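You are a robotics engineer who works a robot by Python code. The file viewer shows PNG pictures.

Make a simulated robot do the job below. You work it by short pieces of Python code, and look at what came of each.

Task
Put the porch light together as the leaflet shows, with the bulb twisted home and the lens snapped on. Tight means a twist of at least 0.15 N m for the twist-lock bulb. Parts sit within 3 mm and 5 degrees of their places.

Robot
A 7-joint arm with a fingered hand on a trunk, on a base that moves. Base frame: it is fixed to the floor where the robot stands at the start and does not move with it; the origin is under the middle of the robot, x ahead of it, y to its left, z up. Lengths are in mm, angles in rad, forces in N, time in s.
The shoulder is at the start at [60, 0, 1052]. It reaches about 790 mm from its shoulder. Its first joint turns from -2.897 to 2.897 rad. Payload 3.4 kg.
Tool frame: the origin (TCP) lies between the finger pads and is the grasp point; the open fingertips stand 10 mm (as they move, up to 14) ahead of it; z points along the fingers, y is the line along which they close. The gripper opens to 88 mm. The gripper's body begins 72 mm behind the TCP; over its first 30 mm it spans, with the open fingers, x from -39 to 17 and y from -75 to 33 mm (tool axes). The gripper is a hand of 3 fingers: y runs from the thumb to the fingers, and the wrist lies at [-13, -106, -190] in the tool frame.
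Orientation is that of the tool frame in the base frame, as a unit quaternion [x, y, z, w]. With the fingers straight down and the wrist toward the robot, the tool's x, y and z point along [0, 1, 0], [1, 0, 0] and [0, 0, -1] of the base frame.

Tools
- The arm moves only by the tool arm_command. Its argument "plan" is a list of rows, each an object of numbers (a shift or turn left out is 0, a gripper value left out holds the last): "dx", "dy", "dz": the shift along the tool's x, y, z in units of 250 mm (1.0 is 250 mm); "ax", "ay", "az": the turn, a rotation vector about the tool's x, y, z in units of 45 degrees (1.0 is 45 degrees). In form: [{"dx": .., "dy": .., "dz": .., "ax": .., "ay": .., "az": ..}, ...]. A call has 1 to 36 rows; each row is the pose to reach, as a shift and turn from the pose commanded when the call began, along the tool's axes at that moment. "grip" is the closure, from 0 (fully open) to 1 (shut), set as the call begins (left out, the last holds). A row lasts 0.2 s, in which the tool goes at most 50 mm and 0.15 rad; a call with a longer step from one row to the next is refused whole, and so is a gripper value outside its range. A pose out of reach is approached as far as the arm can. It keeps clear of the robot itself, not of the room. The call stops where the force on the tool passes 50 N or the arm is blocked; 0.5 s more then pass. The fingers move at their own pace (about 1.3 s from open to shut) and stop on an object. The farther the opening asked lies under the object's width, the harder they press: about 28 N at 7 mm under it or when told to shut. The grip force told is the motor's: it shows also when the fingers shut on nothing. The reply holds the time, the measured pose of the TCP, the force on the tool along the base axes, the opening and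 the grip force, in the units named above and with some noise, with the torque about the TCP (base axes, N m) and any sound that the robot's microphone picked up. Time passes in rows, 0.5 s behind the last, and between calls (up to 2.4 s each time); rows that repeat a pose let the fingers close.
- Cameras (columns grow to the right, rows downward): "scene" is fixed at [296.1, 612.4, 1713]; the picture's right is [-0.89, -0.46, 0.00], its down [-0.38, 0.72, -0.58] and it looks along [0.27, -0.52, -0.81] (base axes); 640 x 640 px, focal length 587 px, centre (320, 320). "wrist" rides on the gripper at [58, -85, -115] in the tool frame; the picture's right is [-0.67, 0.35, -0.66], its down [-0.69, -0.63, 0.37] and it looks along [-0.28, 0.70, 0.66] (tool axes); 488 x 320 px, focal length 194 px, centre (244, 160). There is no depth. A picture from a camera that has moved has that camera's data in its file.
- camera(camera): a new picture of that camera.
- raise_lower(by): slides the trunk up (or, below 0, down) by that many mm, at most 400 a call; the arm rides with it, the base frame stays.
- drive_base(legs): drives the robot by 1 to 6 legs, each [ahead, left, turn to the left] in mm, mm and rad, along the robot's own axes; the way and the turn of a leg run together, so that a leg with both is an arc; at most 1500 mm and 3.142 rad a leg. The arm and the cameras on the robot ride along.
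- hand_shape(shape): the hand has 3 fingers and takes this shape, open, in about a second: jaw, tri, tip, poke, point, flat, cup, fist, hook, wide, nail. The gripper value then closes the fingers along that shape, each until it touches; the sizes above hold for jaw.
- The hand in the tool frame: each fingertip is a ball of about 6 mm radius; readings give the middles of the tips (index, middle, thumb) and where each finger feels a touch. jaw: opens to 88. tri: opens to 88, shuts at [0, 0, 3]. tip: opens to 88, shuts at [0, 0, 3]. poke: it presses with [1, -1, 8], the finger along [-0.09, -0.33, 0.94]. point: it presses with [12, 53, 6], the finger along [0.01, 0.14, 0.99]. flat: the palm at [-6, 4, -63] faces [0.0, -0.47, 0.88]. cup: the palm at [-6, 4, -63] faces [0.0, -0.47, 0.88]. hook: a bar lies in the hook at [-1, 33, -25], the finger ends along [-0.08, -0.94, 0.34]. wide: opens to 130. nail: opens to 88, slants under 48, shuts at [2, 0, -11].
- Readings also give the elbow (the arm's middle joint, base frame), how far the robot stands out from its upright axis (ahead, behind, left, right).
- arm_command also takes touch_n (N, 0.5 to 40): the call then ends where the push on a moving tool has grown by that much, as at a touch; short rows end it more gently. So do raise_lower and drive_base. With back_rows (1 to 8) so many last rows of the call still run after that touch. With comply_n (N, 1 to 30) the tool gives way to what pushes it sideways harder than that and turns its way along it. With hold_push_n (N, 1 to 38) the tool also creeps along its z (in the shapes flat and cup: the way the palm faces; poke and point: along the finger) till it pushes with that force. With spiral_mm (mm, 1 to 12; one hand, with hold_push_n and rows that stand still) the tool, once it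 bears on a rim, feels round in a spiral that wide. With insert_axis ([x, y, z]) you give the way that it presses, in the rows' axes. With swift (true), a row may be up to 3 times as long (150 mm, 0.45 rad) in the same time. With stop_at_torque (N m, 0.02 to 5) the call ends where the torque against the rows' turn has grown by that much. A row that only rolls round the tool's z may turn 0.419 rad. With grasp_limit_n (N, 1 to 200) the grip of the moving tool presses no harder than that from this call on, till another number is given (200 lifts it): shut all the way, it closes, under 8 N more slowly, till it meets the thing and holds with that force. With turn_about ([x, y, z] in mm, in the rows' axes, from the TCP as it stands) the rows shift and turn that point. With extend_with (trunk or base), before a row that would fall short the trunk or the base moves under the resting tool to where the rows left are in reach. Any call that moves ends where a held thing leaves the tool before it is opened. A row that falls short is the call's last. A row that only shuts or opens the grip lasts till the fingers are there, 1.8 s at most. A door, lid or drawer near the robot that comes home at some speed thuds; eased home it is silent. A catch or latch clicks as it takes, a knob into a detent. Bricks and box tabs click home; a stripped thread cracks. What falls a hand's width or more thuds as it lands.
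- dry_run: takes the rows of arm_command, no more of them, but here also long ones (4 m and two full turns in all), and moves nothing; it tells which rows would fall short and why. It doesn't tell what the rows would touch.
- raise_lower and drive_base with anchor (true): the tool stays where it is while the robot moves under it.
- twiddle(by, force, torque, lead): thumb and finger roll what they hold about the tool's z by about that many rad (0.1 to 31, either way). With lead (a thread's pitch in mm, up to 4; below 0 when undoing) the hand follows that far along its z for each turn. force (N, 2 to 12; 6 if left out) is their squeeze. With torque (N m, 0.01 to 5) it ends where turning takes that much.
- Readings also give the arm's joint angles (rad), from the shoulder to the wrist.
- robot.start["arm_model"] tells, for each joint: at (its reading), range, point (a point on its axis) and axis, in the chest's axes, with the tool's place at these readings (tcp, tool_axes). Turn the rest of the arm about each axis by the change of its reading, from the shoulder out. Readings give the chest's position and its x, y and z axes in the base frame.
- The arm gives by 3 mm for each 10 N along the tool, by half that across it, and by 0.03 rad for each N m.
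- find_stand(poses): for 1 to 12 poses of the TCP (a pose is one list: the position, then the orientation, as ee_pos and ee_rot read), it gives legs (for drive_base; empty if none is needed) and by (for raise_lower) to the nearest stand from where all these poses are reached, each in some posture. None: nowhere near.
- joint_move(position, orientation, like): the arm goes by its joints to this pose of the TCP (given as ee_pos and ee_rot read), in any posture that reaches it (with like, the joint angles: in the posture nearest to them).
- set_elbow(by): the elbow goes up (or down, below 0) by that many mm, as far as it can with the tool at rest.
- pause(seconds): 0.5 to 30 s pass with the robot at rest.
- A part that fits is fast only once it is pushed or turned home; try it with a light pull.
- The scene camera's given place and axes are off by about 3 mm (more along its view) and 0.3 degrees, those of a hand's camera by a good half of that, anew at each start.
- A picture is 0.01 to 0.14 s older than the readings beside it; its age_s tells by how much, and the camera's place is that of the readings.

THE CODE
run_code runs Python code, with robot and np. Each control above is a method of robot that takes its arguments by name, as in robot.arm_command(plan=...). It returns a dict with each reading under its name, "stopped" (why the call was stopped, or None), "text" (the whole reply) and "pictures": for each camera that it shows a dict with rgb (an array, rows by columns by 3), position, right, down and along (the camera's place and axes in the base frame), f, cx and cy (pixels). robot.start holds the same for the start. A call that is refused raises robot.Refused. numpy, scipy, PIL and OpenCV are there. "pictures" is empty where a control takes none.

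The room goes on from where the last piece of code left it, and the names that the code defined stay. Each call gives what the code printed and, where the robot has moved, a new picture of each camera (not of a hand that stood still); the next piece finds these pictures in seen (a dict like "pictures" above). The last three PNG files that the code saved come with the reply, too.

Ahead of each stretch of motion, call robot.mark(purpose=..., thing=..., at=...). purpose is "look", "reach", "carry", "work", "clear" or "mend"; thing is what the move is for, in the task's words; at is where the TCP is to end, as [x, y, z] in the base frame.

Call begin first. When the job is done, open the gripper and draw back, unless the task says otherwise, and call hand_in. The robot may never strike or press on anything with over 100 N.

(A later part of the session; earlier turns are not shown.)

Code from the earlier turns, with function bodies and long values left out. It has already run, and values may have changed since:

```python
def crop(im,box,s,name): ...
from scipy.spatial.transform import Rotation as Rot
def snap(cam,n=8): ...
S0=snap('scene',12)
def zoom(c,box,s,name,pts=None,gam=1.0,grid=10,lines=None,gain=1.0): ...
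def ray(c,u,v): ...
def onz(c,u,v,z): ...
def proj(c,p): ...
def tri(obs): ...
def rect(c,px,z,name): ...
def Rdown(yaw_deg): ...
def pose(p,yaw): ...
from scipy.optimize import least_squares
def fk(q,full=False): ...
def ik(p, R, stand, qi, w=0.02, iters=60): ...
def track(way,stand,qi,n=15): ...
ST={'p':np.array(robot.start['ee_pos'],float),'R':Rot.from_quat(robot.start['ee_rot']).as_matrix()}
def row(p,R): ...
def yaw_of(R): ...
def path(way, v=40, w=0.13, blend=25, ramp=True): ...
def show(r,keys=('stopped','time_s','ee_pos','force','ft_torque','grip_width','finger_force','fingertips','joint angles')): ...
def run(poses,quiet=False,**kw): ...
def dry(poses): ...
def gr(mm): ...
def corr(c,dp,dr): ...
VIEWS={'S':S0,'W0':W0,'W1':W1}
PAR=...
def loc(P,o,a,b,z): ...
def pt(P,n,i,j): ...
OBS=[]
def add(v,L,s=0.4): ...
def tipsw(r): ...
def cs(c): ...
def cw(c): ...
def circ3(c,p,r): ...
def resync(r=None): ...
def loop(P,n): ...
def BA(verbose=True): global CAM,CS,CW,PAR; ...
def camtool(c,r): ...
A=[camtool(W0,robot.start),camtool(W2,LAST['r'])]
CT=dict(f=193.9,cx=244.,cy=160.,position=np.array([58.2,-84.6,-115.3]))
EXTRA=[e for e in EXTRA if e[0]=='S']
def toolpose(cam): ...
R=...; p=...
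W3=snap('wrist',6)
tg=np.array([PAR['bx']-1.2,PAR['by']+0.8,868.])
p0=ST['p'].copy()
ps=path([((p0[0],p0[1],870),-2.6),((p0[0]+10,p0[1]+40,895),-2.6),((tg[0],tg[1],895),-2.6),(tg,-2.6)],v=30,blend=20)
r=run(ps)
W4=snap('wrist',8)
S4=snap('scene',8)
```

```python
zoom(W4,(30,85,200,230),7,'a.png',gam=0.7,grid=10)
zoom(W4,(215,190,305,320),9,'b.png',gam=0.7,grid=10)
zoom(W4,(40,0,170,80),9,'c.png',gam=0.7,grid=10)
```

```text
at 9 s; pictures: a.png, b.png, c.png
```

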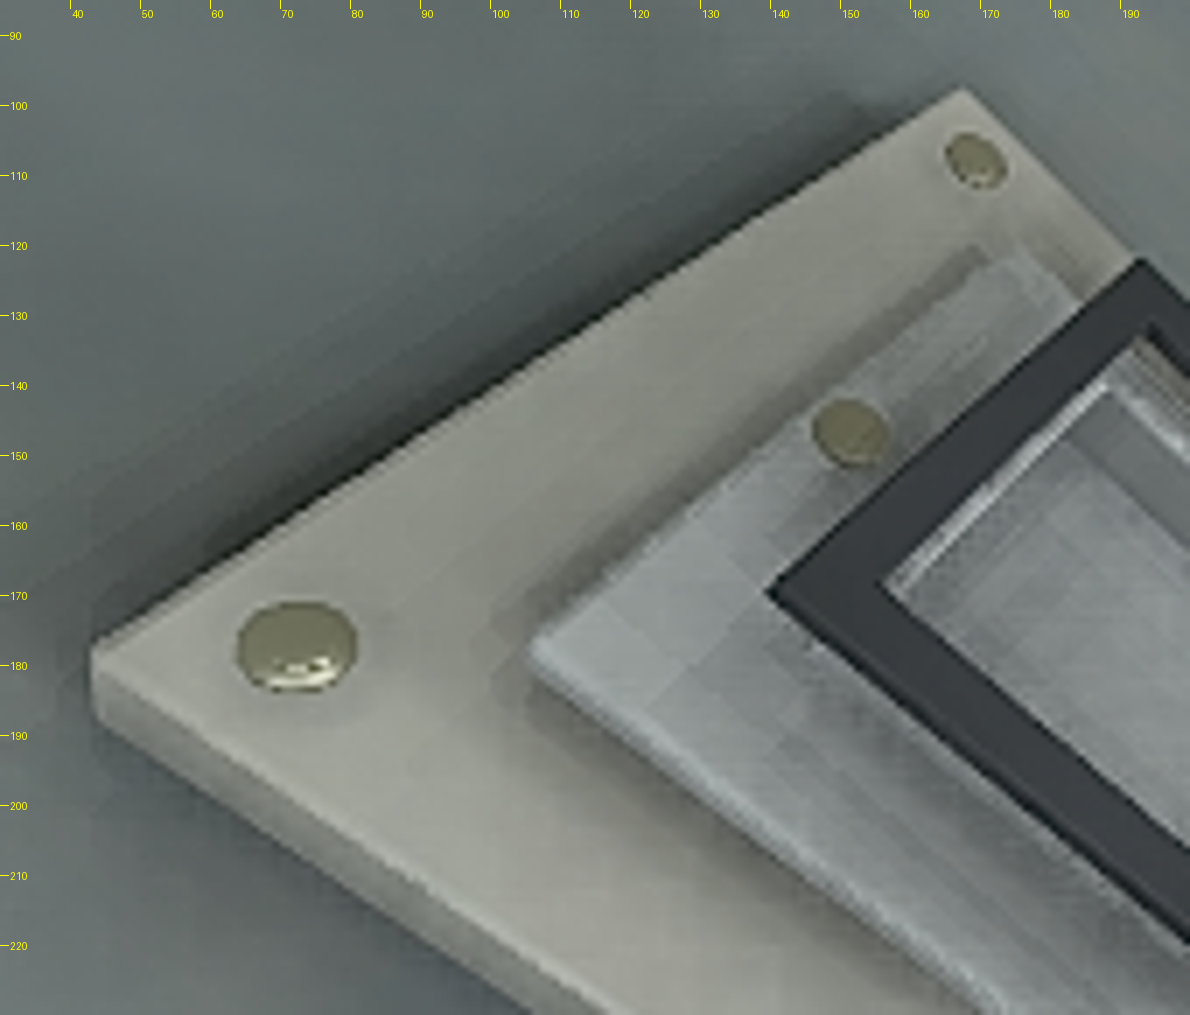

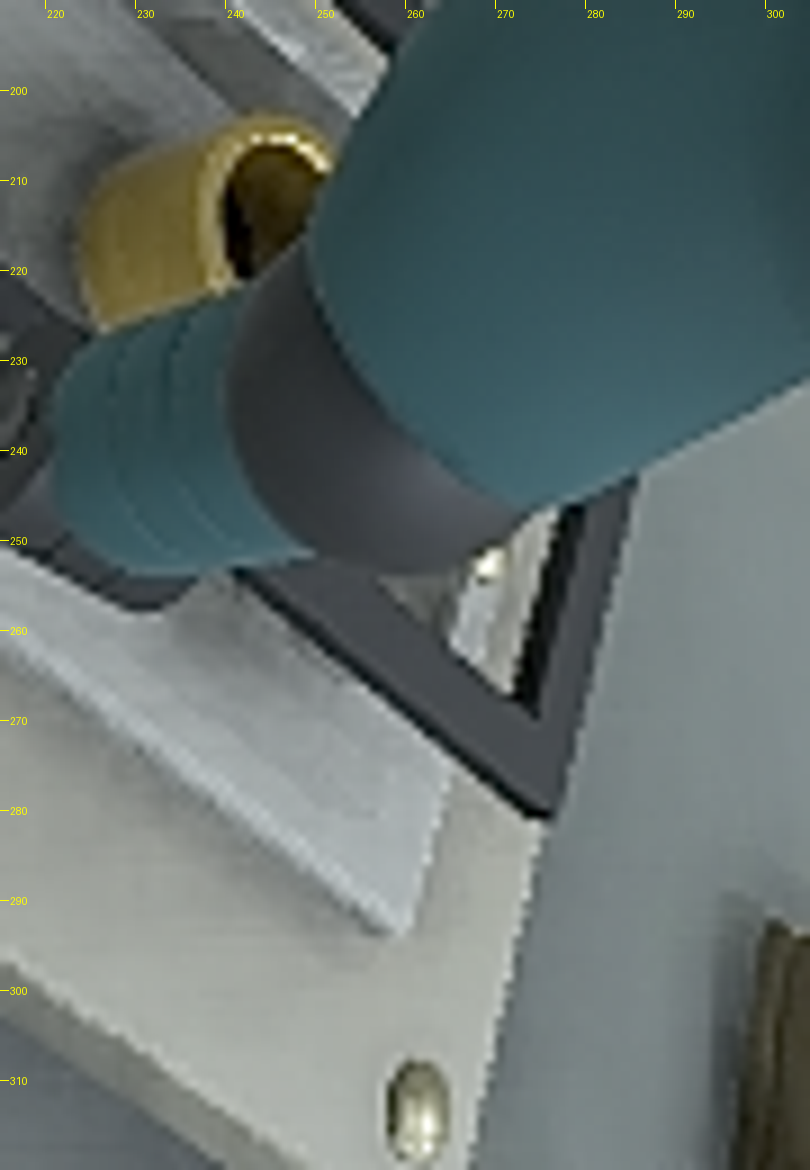

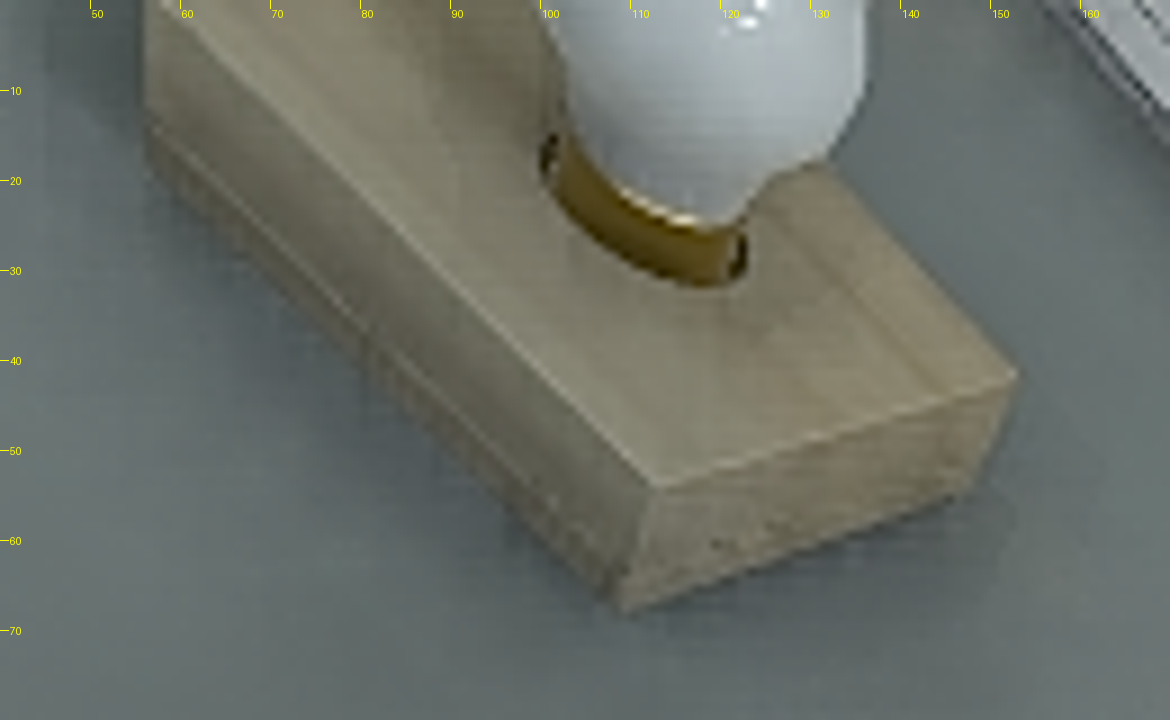

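```python
VIEWS['W4']=W4
PAR.update(kx=592,ky=368,ka=-2.6,kw=25,kl=25,kz=836)
_pt=pt
def pt(P,n,i,j):
    if n=='k': return loc(P,'k',i*P['kw'],j*P['kl'],P['kz'])
    if n=='kb': return loc(P,'k',i*P['kw'],j*P['kl'],P['tz'])
    return _pt(P,n,i,j)
add('W4',[('screw',-1,1,72.3,177.3),('screw',1,1,169.4,107.9),('screw',-1,-1,261.4,313.4),('mid',0,1,151.6,146.9),('board',1,1,167.5,97),('rimi',1,1,188.3,140.4)],0.35)
add('W4',[('board',-1,1,42.5,177.8),('plate',-1,1,105.3,177.2),('plate',1,1,175.5,120.3),('plate',-1,-1,260.5,293.5)],0.8)
add('W4',[('k',-1,-1,112.6,54.2),('k',1,-1,153.4,41.3),('kb',-1,-1,108.5,68.3),('kb',1,-1,148,54.5)],0.5)
add('S',[('k',1,-1,220,444),('k',-1,-1,245.3,459.3),('k',-1,1,227.3,485.5),('k',1,1,200.7,469.5)],0.4)
OBS=[o for o in OBS if not (o[0]=='W2' and o[1:4]==('g',-1,1)) and not (o[0]=='W1' and o[1:4]==('board',-1,-1))]
BA()
p4,Rm4=toolpose(CAM['W4']); print('tool',p4,yaw_of(Rm4))
def fit6(obs,x0,prior=None):
    # obs: (cam, local xyz, u, v, sigma); pose x,y,z,rx,ry,rz(deg)
    def T(x,l): return x[:3]+Rot.from_euler('xyz',x[3:],degrees=True).apply(l)
    def f(x):
        e=np.ravel([(proj(c,T(x,np.array(l,float)))[0]-[u,v])/s for c,l,u,v,s in obs])
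        return e if prior is None else np.r_[e,(x-x0)/prior]
    s=least_squares(f,x0); sd=np.sqrt(np.diag(np.linalg.pinv(s.jac.T@s.jac)))
    print('pose',s.x,'sd',sd); print('res',np.round(s.fun,1)); return s.x,T
gw,gl,gt,gh=PAR['gw'],PAR['gl'],PAR['gt'],PAR['gh']; c=CAM['W4'];s_=CAM['S']
obs=[(c,(gw,gl,0),193,121.5,.3),(c,(-gw,gl,-gh),139.2,169.7,.5),(c,(gt-gw,gl-gt,0),156,168.5,.3),(c,(gw-gt,gl-gt,0),194.3,131,.4),(c,(gw-gt,gl-gt,-gh),192.5,133,.4),(c,(-gw,-gl,0),276.8,280.8,.4),(c,(gt-gw,gt-gl,0),274.3,269.5,.4),(c,(gt-gw,gt-gl,-gh),271.5,268.5,.6),
(s_,(gw,gl,0),280.7,414,.4),(s_,(-gw,gl,0),311.2,431,.4),(s_,(gw-gt,gl-gt,0),287.5,414.2,.5),(s_,(gt-gw,gl-gt,0),309.7,426.8,.5)]
x,T=fit6(obs,np.array([513,200,864,0,0,-2.6]))
print('offset to base',x[:2]-[PAR['bx'],PAR['by']],x[5]-PAR['ba'],'bottom above rim',x[2]-gh-PAR['rz'], 'in tool',Rm4.T@(x[:3]-p4))
```

```text
bx=513.52(0.7) by=200.23(0.6) ba=-2.62(0.1) bw=54.54(0.2) bl=94.80(0.3) bz=838.39(1.0) sw=46.01(0.2) sl=86.10(0.2) sz=838.75(1.0) ml=69.99(0.2) mz=844.79(1.0) pw=36.43(0.2) pl=74.25(0.3) pz=844.08(1.0) rw=21.71(0.1) rl=57.69(0.2) rz=856.94(1.0) rt=2.60(0.2) gx=464.06(0.6) gy=2.20(0.7) ga=-2.44(0.1) gw=28.65(0.2) gl=64.61(0.2) gz=836.86(1.0) gt=6.02(0.1) gh=2.75(0.5) fx=692.16(1.0) fy=13.86(0.8) fa=-114.57(0.2) fw=18.01(0.2) fl=54.22(0.4) fz=844.39(1.0) lx=811.46(1.4) ly=6.10(1.0) la=-8.11(0.6) lw=23.99(0.8) ll=61.05(0.5) lz=875.76(1.3) tz=820.89(1.0) kx=591.25(1.0) ky=366.84(0.9) ka=-2.85(0.4) kw=25.03(0.3) kl=24.76(0.3) kz=838.28(1.1)
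scene [-0.039 -1.517 -4.396] [0.093 0.264 0.1  ] wrist [ 0.922 -2.181  0.125] [ 0.103 -0.026  0.008] rms 0.5958053439677496
('W2', 'board', -1, -1, 100.3, 106.3, 0.4) [2.563 0.097]
tool [512.843 199.582 866.673] -2.641719063948563
pose [513.772 198.519 865.915  -0.649   0.205  -3.131] sd [0.192 0.109 0.247 0.351 0.532 0.161]
res [-0.5  0.5  0.8  0.2 -0.5 -0.1  0.3  0.1  0.6 -0.9  0.6  0.7 -0.7 -1.1 -0.1  0.9  0.5  1.5  0.8  0.7 -2.8 -1.7  1.1 -0.7]
offset to base [ 0.254 -1.712] -0.514776102970437 bottom above rim 6.230025155549697 in tool [-1.017  0.978  0.76 ]
at 9 s; pictures: none, as the robot has not moved
```

```python
ST['p']=p4.copy()
a=p4+[-0.25,1.7,-2]; tg=np.array([a[0],a[1],854.3])
robot.mark(purpose='carry',thing='gasket',at=tg.tolist())
Rg=Rdown(-2.1)
ps=[(a,Rg)]+[(np.array([a[0],a[1],z]),Rg) for z in np.linspace(a[2],tg[2],6)[1:]]
r=run(ps,touch_n=3)
W5=snap('wrist',8);S5=snap('scene',8)
zoom(W5,(110,100,310,310),5.5,'a.png',gam=0.7,grid=10)
zoom(S5,(260,335,380,455),9,'b.png',gam=0.7,grid=10)
```

```text
time_s: 10.8
ee_pos: [511.7, 200.6, 854.8]
ee_rot: [0.719, 0.695, -0.001, 0.003]
force: [-0.8, -0.3, -0.3]
ft_torque: [0.02, -0.02, 0.04]
grip_width: 54.2
finger_force: 7.4
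shape: jaw
fingertips: [[4.5, 34.1, 3.1], [-9.4, 34.2, 2.8], [0.7, -32.5, 3.0]]
touch: [[4.5, 30.4, 3.6], [-8.7, 30.2, 3.2], [-0.1, -28.1, 3.4]]
joint angles: [-0.19, 0.581, 0.37, 1.873, 1.756, -0.492, -1.459]
elbow: [222.2, 40.8, 1252.8]
joints allow a turn about the tool's z of: [1.92, -0.524]
trunk travel left (down, up): [-525.0, 65.0]
robot x, y, heading: [1.1, 0.7, 0.003]
stands out: [571.0, 245.0, 282.0, 237.0]
chest position: [-0.8, 1.0, 1051.3]
chest axes: [[1.0, 0.0, 0.0001], [0.0, 1.0, -0.0009], [-0.0001, 0.0009, 1.0]]
yaw -1.94 z axis [0.0027, -0.0057, -1.0]
at 11 s; pictures: scene, wrist, a.png, b.png
```

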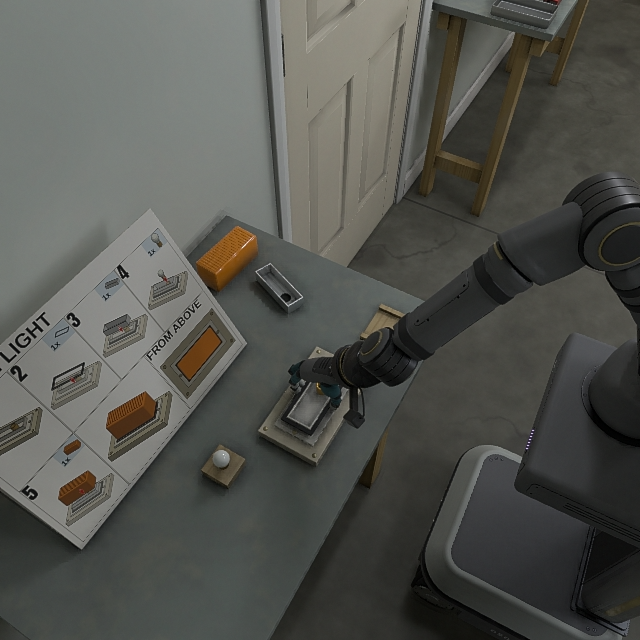

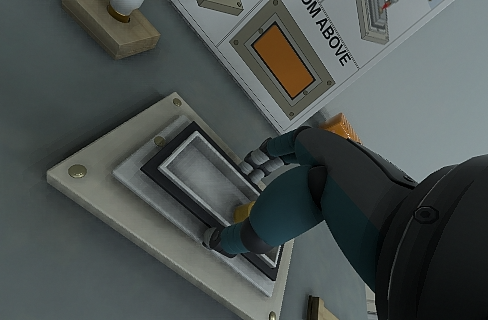

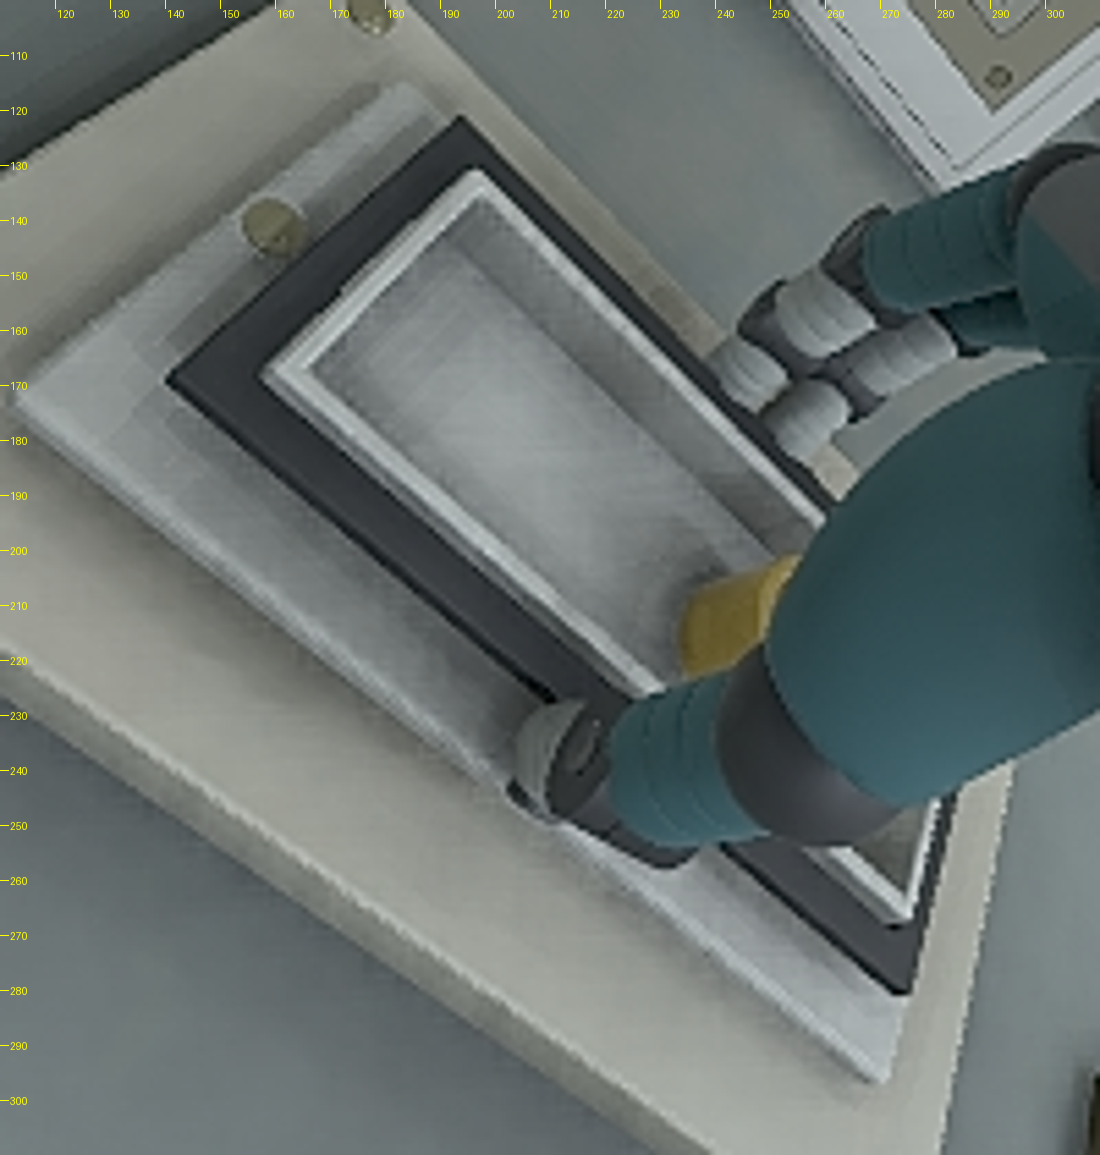

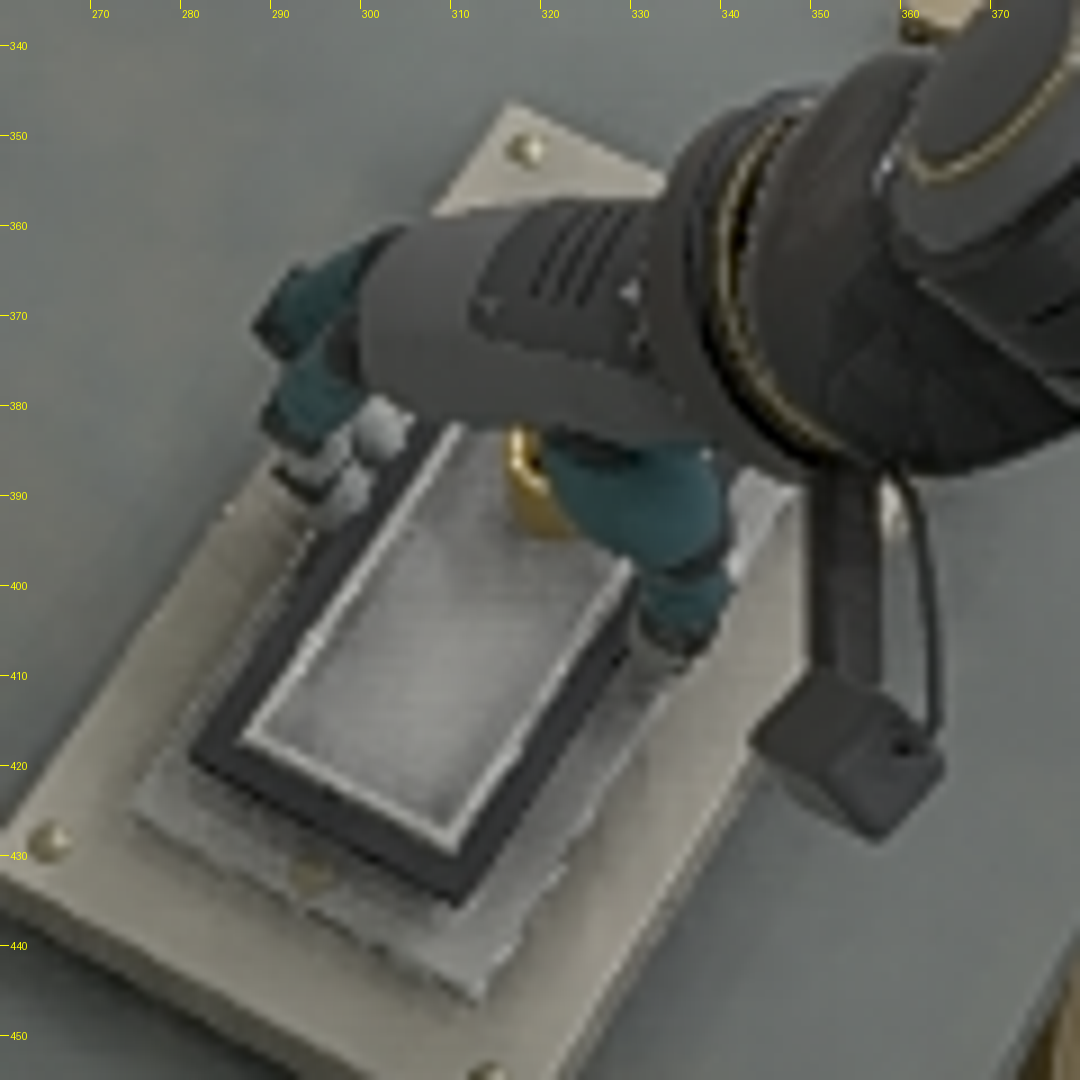

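```python
np.set_printoptions(precision=2)
def P_(x,y,z,yaw): return (np.array([x,y,z],float),Rdown(yaw))
def seq(way,step=40):
    out=[];prev=[*ST['p'],yaw_of(ST['R'])]
    for w in way:
        n=max(1,int(np.ceil(abs(w[3]-prev[3])/step)))
        for t in np.arange(1,n+1)/n: out.append(P_(*(np.array(prev)*(1-t)+np.array(w)*t)))
        prev=w
    return out
for D in (120,150):
  for name,way in dict(
    opt2=[(512,200,900,-2),(692-D,14,900,65.4),(692-D,14,842,65.4),(692-D,14,900,65.4),(513-D,200,900,177.4),(513-D,200,865,177.4),(513-D,200,900,177.4),(591-D,367,900,80),(591-D,367,855,80),(513-D,180,910,80),(513-D,180,875,80),(513-D,180,875,-30),(811-D,6,910,-8),(811-D,6,865,-8),(513-D,200,940,-2.6),(513-D,200,890,-2.6)],
    opt1=[(512,200,900,-2),(692-D,14,900,-114.6),(692-D,14,842,-114.6),(692-D,14,900,-114.6),(513-D,200,900,-2.6),(513-D,200,865,-2.6),(513-D,200,900,-2.6),(591-D,367,900,20),(591-D,367,855,20),(513-D,180,910,20),(513-D,180,875,20),(513-D,180,875,-80),(811-D,6,910,-8),(811-D,6,865,-8),(513-D,200,940,-2.6),(513-D,200,890,-2.6)]).items():
    ps=seq(way); print(D,name,len(ps))
    try: dry(ps)
    except Exception as e: print(e)
```

```text
120 opt2 23
would fall short: row 3, 4, 5, 6, 7, 8, 9, 10, 11, 12, 13, 14, 15, 16, 17 (row 3: joint 7 at its end (1 is at the shoulder); short by 72.0 mm and 0.454 rad; another posture of the arm reaches the last pose; with extend_with the robot looks for a place from which the rows are in reach)
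fingertips at the last pose, as now bent (base frame): [[427.0, 203.0, 887.0], [426.0, 189.0, 887.0], [361.0, 201.0, 887.0]]
120 opt1 23
every row is in reach
fingertips at the last pose, as now bent (base frame): [[427.0, 203.0, 887.0], [426.0, 189.0, 887.0], [361.0, 201.0, 887.0]]
150 opt2 23
would fall short: row 3, 4, 5, 6, 7, 8, 9, 10, 11, 12, 13, 14, 15, 16, 17 (row 3: joint 7 at its end (1 is at the shoulder); short by 68.0 mm and 0.436 rad; another posture of the arm reaches the last pose; with extend_with the robot looks for a place from which the rows are in reach)
fingertips at the last pose, as now bent (base frame): [[397.0, 203.0, 887.0], [396.0, 189.0, 887.0], [331.0, 201.0, 887.0]]
150 opt1 23
every row is in reach
fingertips at the last pose, as now bent (base frame): [[397.0, 203.0, 887.0], [396.0, 189.0, 887.0], [331.0, 201.0, 887.0]]
at 11 s; pictures: scene, wrist
```

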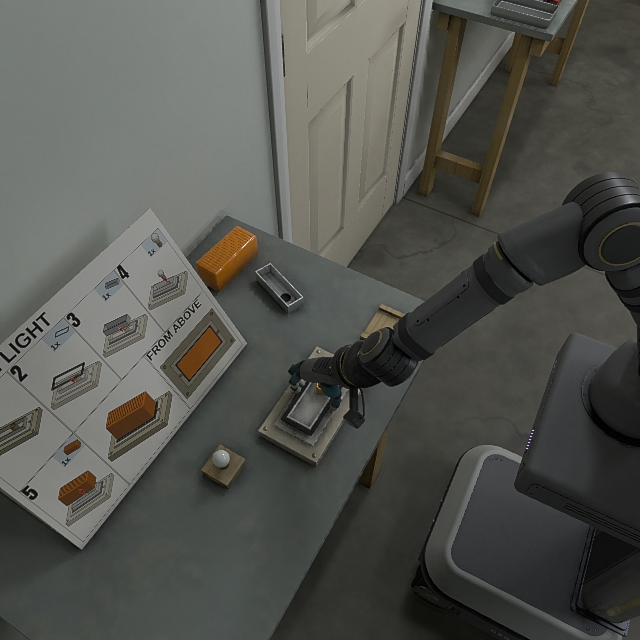

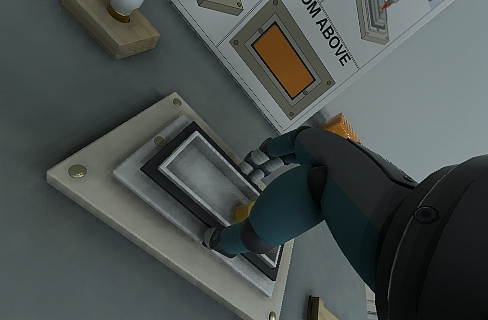

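```python
LB1,e=tri([(CAM['S'],247,343),(CAM['W0'],117.5,16),(CAM['W1'],196.3,30.3),(CAM['W4'],276.5,137)]); print(LB1,e)
LB0=onz(CAM['S'],82,550,LB1[2]); ex=(LB1-LB0)/np.linalg.norm(LB1-LB0)
d=ray(CAM['S'],150.5,208); LT1=CAM['S']['position']+d*((LB1-CAM['S']['position'])@ex)/(d@ex); print(LB0,LT1)
def dleaf(p):
    ey=LT1-LB1;H=np.linalg.norm(ey);ey=ey/H; q=p-LB1
    return np.linalg.norm(q-np.clip(q@ex,-430,0)*ex-np.clip(q@ey,0,H)*ey)
def clear(p,R): return [round(float(dleaf(p+R@np.array(l)))) for l in ([-13,-106,-190],[-13,-64,-134],[58,-85,-115],[0,50,0],[0,-50,0])]
print('wrist, flange, camera, fingers, thumb to leaflet',clear(*P_(692,14,841,-114.6)),clear(*P_(811,6,865,-8)),clear(*P_(591,367,855,20)))
robot.mark(purpose='clear',thing='gasket',at=[512,200,885])
p0=ST['p'].copy()
r=run([(p0+[0,0,-0.7],ST['R'])]*2,grip=gr(68),quiet=True); print(r['grip_width'],r['force'])
r=run(path([((p0[0],p0[1],885),-2.1)],v=15))
W6=snap('wrist',8);S6=snap('scene',8)
zoom(W6,(90,100,300,320),5,'a.png',gam=0.7,grid=10)
zoom(S6,(260,335,380,455),9,'b.png',gam=0.7,grid=10)
```

```text
[685.85 148.76 822.35] [array([-1.1,  0.6]), array([ 0. , -0.5]), array([ 0.7, -1.1]), array([-0.2,  2.5])]
[708.47 568.59 822.35] [ 831.09  140.94 1087.08]
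wrist, flange, camera, fingers, thumb to leaflet [72, 87, 80, 181, 90] [166, 146, 77, 198, 141] [282, 221, 253, 69, 156]
69.4 [1.1, 0.0, -0.4]
time_s: 13.2
ee_pos: [514.1, 200.2, 885.4]
ee_rot: [0.719, 0.695, -0.001, 0.003]
force: [0.2, -0.4, 0.7]
ft_torque: [0.01, 0.0, -0.01]
grip_width: 69.3
finger_force: 0.1
shape: jaw
fingertips: [[6.2, 40.4, 2.8], [-9.5, 39.4, 3.1], [0.1, -40.7, 3.0]]
joint angles: [-0.138, 0.517, 0.431, 1.866, 1.888, -0.527, -1.604]
elbow: [211.7, 31.7, 1262.3]
joints allow a turn about the tool's z of: [1.92, -0.873]
trunk travel left (down, up): [-525.0, 65.0]
robot x, y, heading: [1.1, 0.7, 0.003]
stands out: [575.0, 245.0, 283.0, 236.0]
chest position: [-0.9, 1.0, 1051.3]
chest axes: [[1.0, 0.0, 0.0002], [0.0, 1.0, -0.0008], [-0.0002, 0.0008, 1.0]]
yaw -1.94 z axis [0.0027, -0.0057, -1.0]
at 13 s; pictures: scene, wrist, a.png, b.png
```

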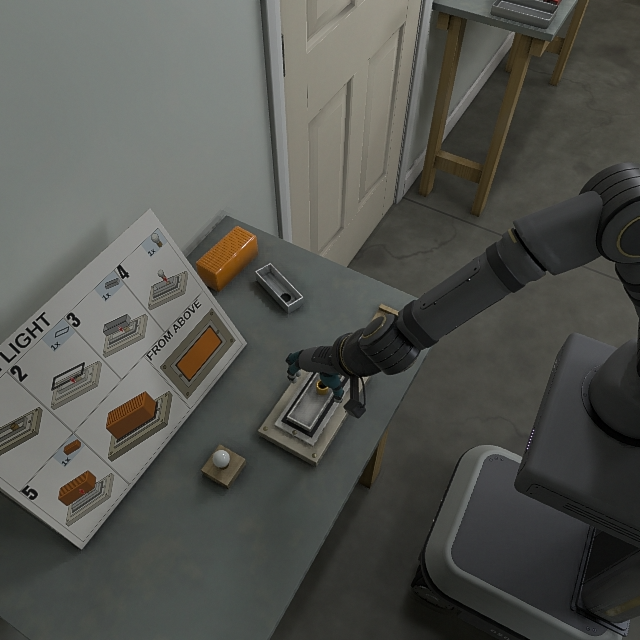

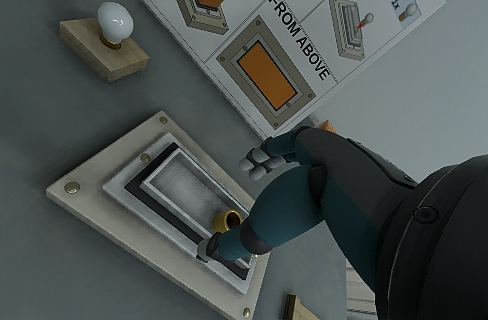

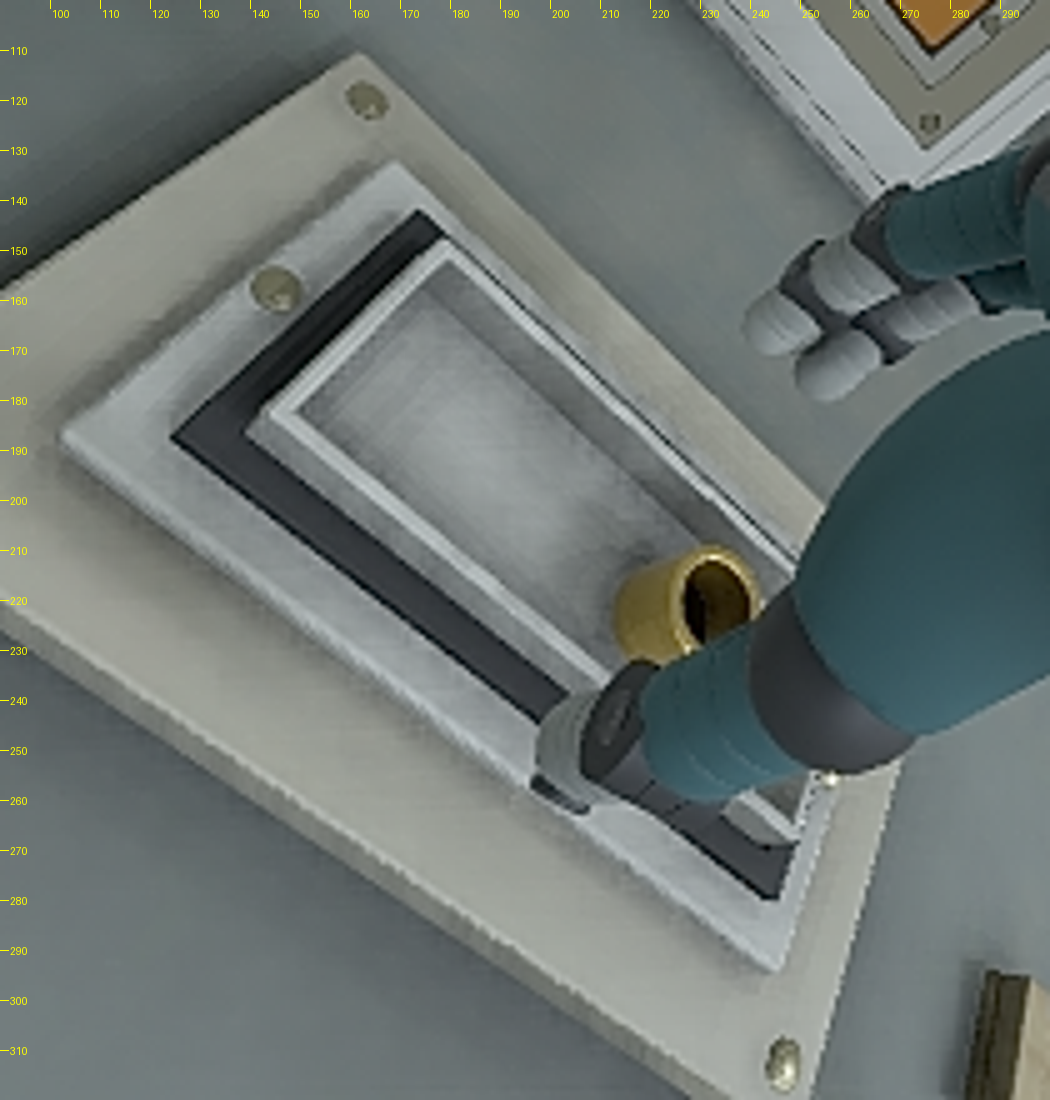

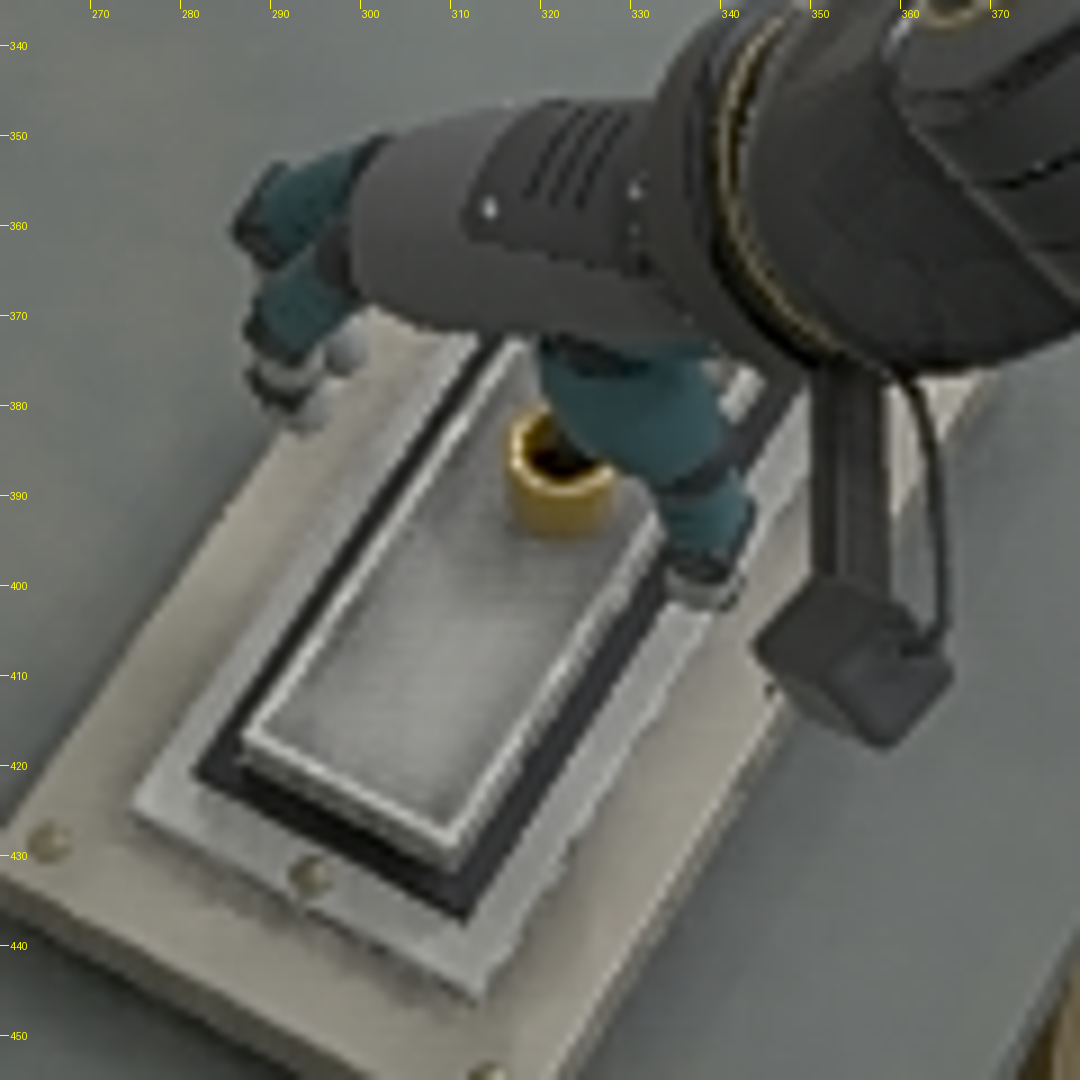

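```python
VIEWS['W6']=W6; VIEWS['W5']=W5
add('W6',[('screw',1,1,163.4,120.1),('screw',-1,-1,246.7,312.8),('mid',0,1,145.2,157.7),('board',1,1,161.7,110.3),('rimi',1,1,179,152),('rimi',-1,1,149.3,182.2),('rim',1,1,179.3,147.4),('rim',-1,1,143,182.3)],0.4)
add('W5',[('mid',0,1,159.6,141.1),('rim',1,1,197,130.2),('rimi',1,1,196.5,135.3),('rimi',-1,1,166.5,167.5),('rim',-1,-1,275.6,267.8),('rimi',-1,-1,274.3,264)],0.4)
BA()
c=CAM['W6'];s_=CAM['S']
obs=[(c,(gw,gl,0),173.7,141.3,.4),(c,(-gw,gl,-gh),123.8,187.5,.5),(c,(-gw,-gl,0),245.6,279.7,.4),(s_,(gw,gl,0),281.2,420.3,.4),(s_,(-gw,gl,0),311.8,436.5,.4)]
x,T=fit6(obs,np.array([513,200,847,0,0,-2.6]))
zoom(W6,(50,0,160,90),10,'a.png',gam=0.7,grid=10,lines=[proj(c,loop(PAR,'k'))])
zoom(W6,(205,200,250,245),20,'b.png',gam=0.7,grid=5)
zoom(S0,(308,372,338,402),30,'c.png',gam=0.7,grid=5)
```

```text
bx=513.42(0.6) by=200.16(0.6) ba=-2.62(0.1) bw=54.47(0.2) bl=94.74(0.2) bz=838.56(0.9) sw=45.99(0.2) sl=86.07(0.2) sz=839.01(0.9) ml=70.07(0.2) mz=845.13(0.9) pw=36.41(0.2) pl=74.23(0.3) pz=844.34(0.9) rw=21.70(0.1) rl=57.70(0.2) rz=857.15(0.9) rt=2.72(0.1) gx=464.02(0.6) gy=2.23(0.7) ga=-2.44(0.1) gw=28.64(0.2) gl=64.57(0.2) gz=837.07(0.9) gt=6.02(0.1) gh=2.75(0.5) fx=691.99(0.9) fy=13.89(0.8) fa=-114.57(0.2) fw=18.00(0.2) fl=54.20(0.4) fz=844.63(1.0) lx=811.22(1.3) ly=6.14(1.0) la=-8.11(0.6) lw=23.97(0.8) ll=61.02(0.5) lz=876.00(1.3) tz=821.13(0.9) kx=591.10(0.9) ky=366.68(0.7) ka=-2.85(0.4) kw=25.02(0.2) kl=24.76(0.3) kz=838.50(1.0)
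scene [ 0.05 -1.53 -4.08] [0.1  0.27 0.1 ] wrist [ 0.87 -2.17  0.18] [ 0.11 -0.02  0.  ] rms 0.635583283086352
('W2', 'board', -1, -1, 100.3, 106.3, 0.4) [2.53 0.19]
('W5', 'rimi', -1, -1, 274.3, 264, 0.4) [ 0.05 -2.77]
pose [513.75 200.05 849.25   0.03  -0.26  -2.19] sd [0.29 0.23 0.54 0.66 1.17 0.24]
res [-0.1 -0.2  0.3 -0.  -0.   0.1  0.1  0.1  0.1  0.3]
at 13 s; pictures: a.png, b.png, c.png
```

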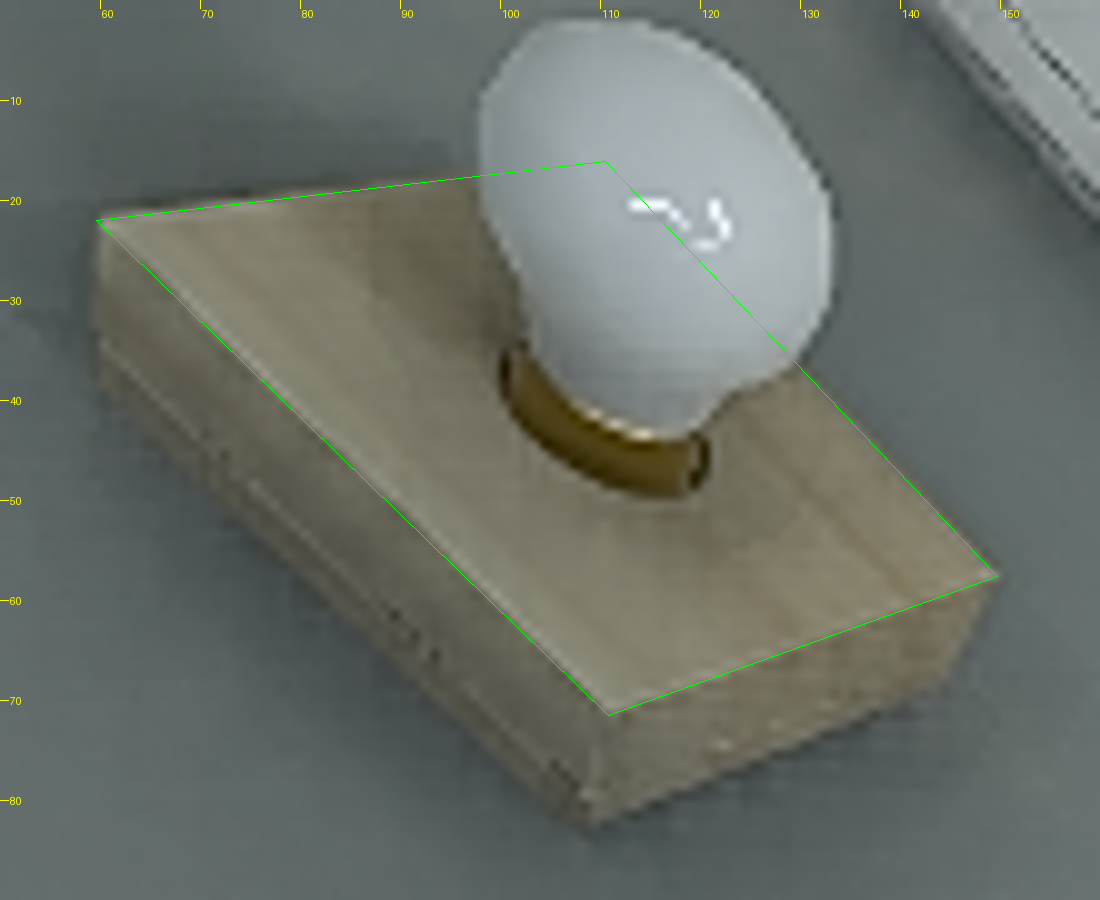

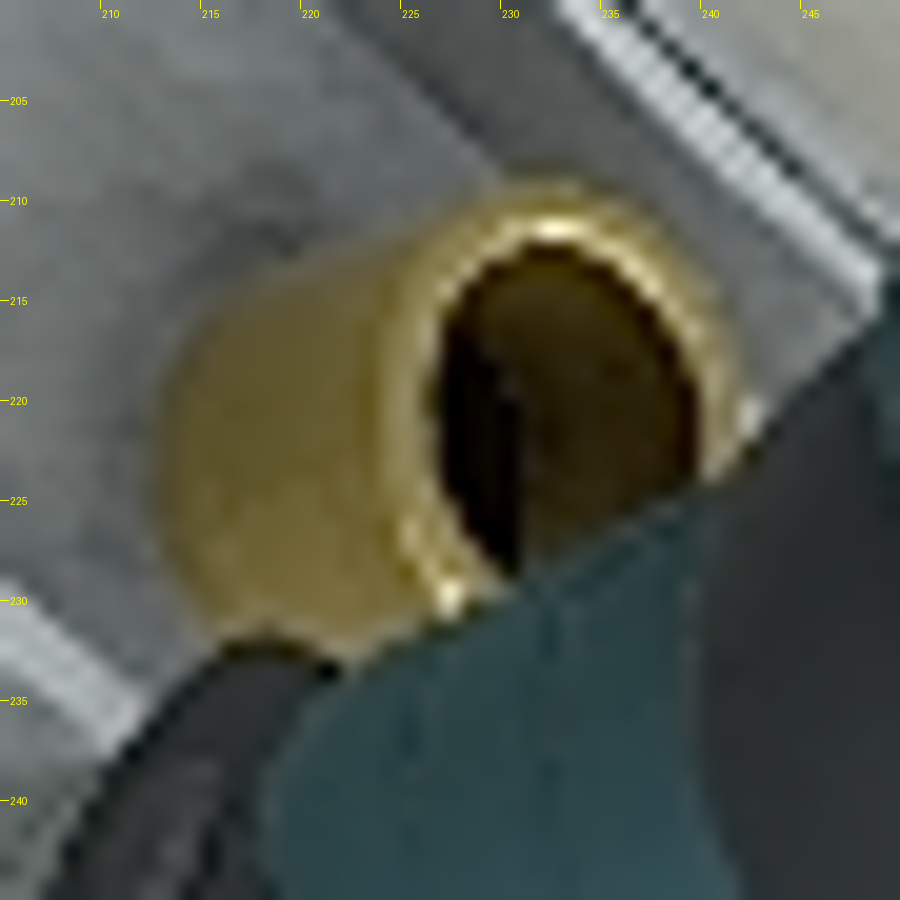

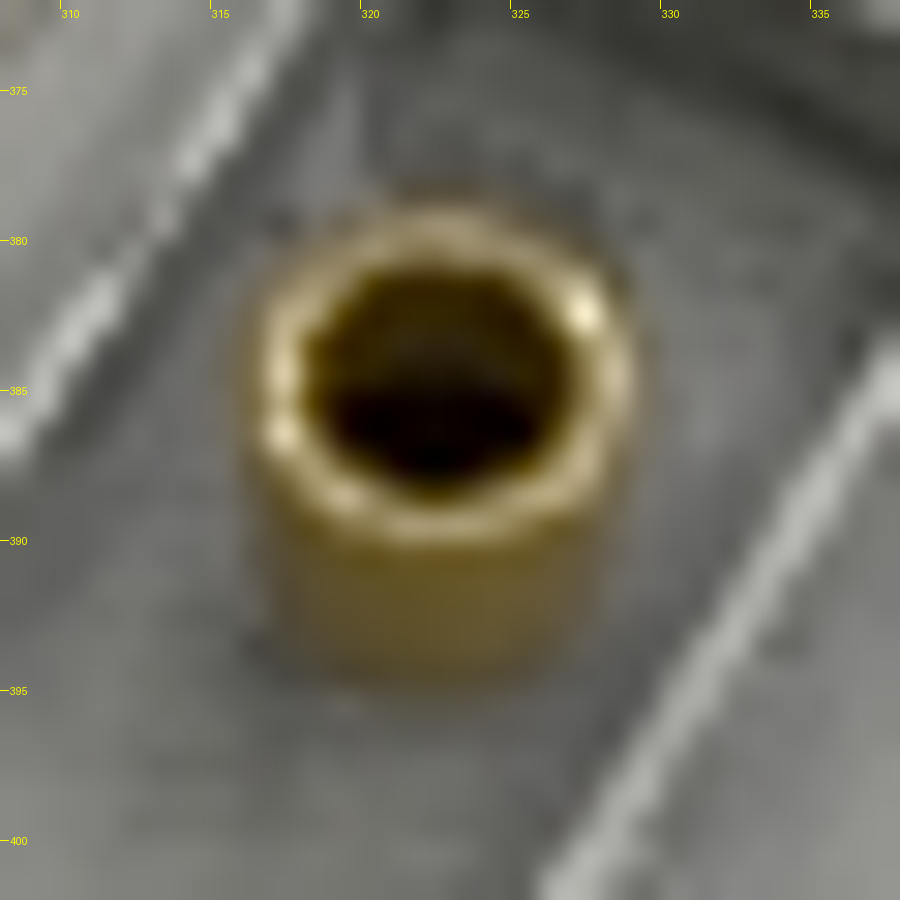

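```python
def gloop(z,w=None,l=None,x=513.6,y=200.1,a=-2.4):
    P=dict(PAR,gx=x,gy=y,ga=a,gz=z); return loop(P,'g')
zoom(W6,(95,125,205,215),10,'a.png',gam=0.6,grid=10,lines=[proj(c,gloop(847.3)),proj(c,loop(PAR,'plate'))])
zoom(S6,(268,400,328,450),18,'b.png',gam=0.6,grid=5,lines=[proj(s_,gloop(847.3)),proj(s_,loop(PAR,'plate'))])
SK,e=tri([(s_,322.7,384.6),(c,233.2,221.3)]); print('socket',SK,e, 'in base', Rot.from_euler('z',-PAR['ba'],degrees=True).apply(SK-[PAR['bx'],PAR['by'],0]))
def sph(views,x0):
    def f(x):
        o=[]
        for cam,pts in views:
            for u,v in pts:
                d=ray(cam,u,v); q=x[:3]-cam['position']; o.append((np.linalg.norm(np.cross(d,q))-x[3])/np.linalg.norm(q)*cam['f'])
        return o
    s=least_squares(f,x0); print('sphere',s.x,np.round(s.fun,1)); return s.x
BL=sph([(c,[(97.8,13),(100,6.3),(105,2.2),(111,1.7),(118,3.7),(125,9),(130,15),(133.3,24),(132,32),(129,36.2),(99.3,21.5)]),(s_,[(221.5,449.8),(229.9,458.5),(221.5,467.7),(212.6,458.5),(227.5,452.5),(215,452.7),(215,465)])],[591,367,856,13.5])
def ring(cc,r): t=np.linspace(0,2*np.pi,40); return np.array(cc)+np.stack([r*np.cos(t),r*np.sin(t),0*t],1)
zoom(W6,(205,200,250,245),20,'c.png',gam=0.7,grid=5,lines=[proj(c,ring(SK,7.8)),proj(c,ring(SK,11)),proj(c,ring([SK[0],SK[1],844.5],11))])
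```

```text
socket [511.95 180.66 863.4 ] [array([ 0., -0.]), array([-0., -0.])] in base [ -0.58 -19.54 863.4 ]
sphere [591.28 367.04 862.14  13.01] [-0.2 -0.1  0.1  0.1  0.1 -0.2 -0.   0.1 -0.1  0.1 -0.3 -0.   0.2  0.5 -0.1 -0.  -0.1  0.1]
at 13 s; pictures: a.png, b.png, c.png
```

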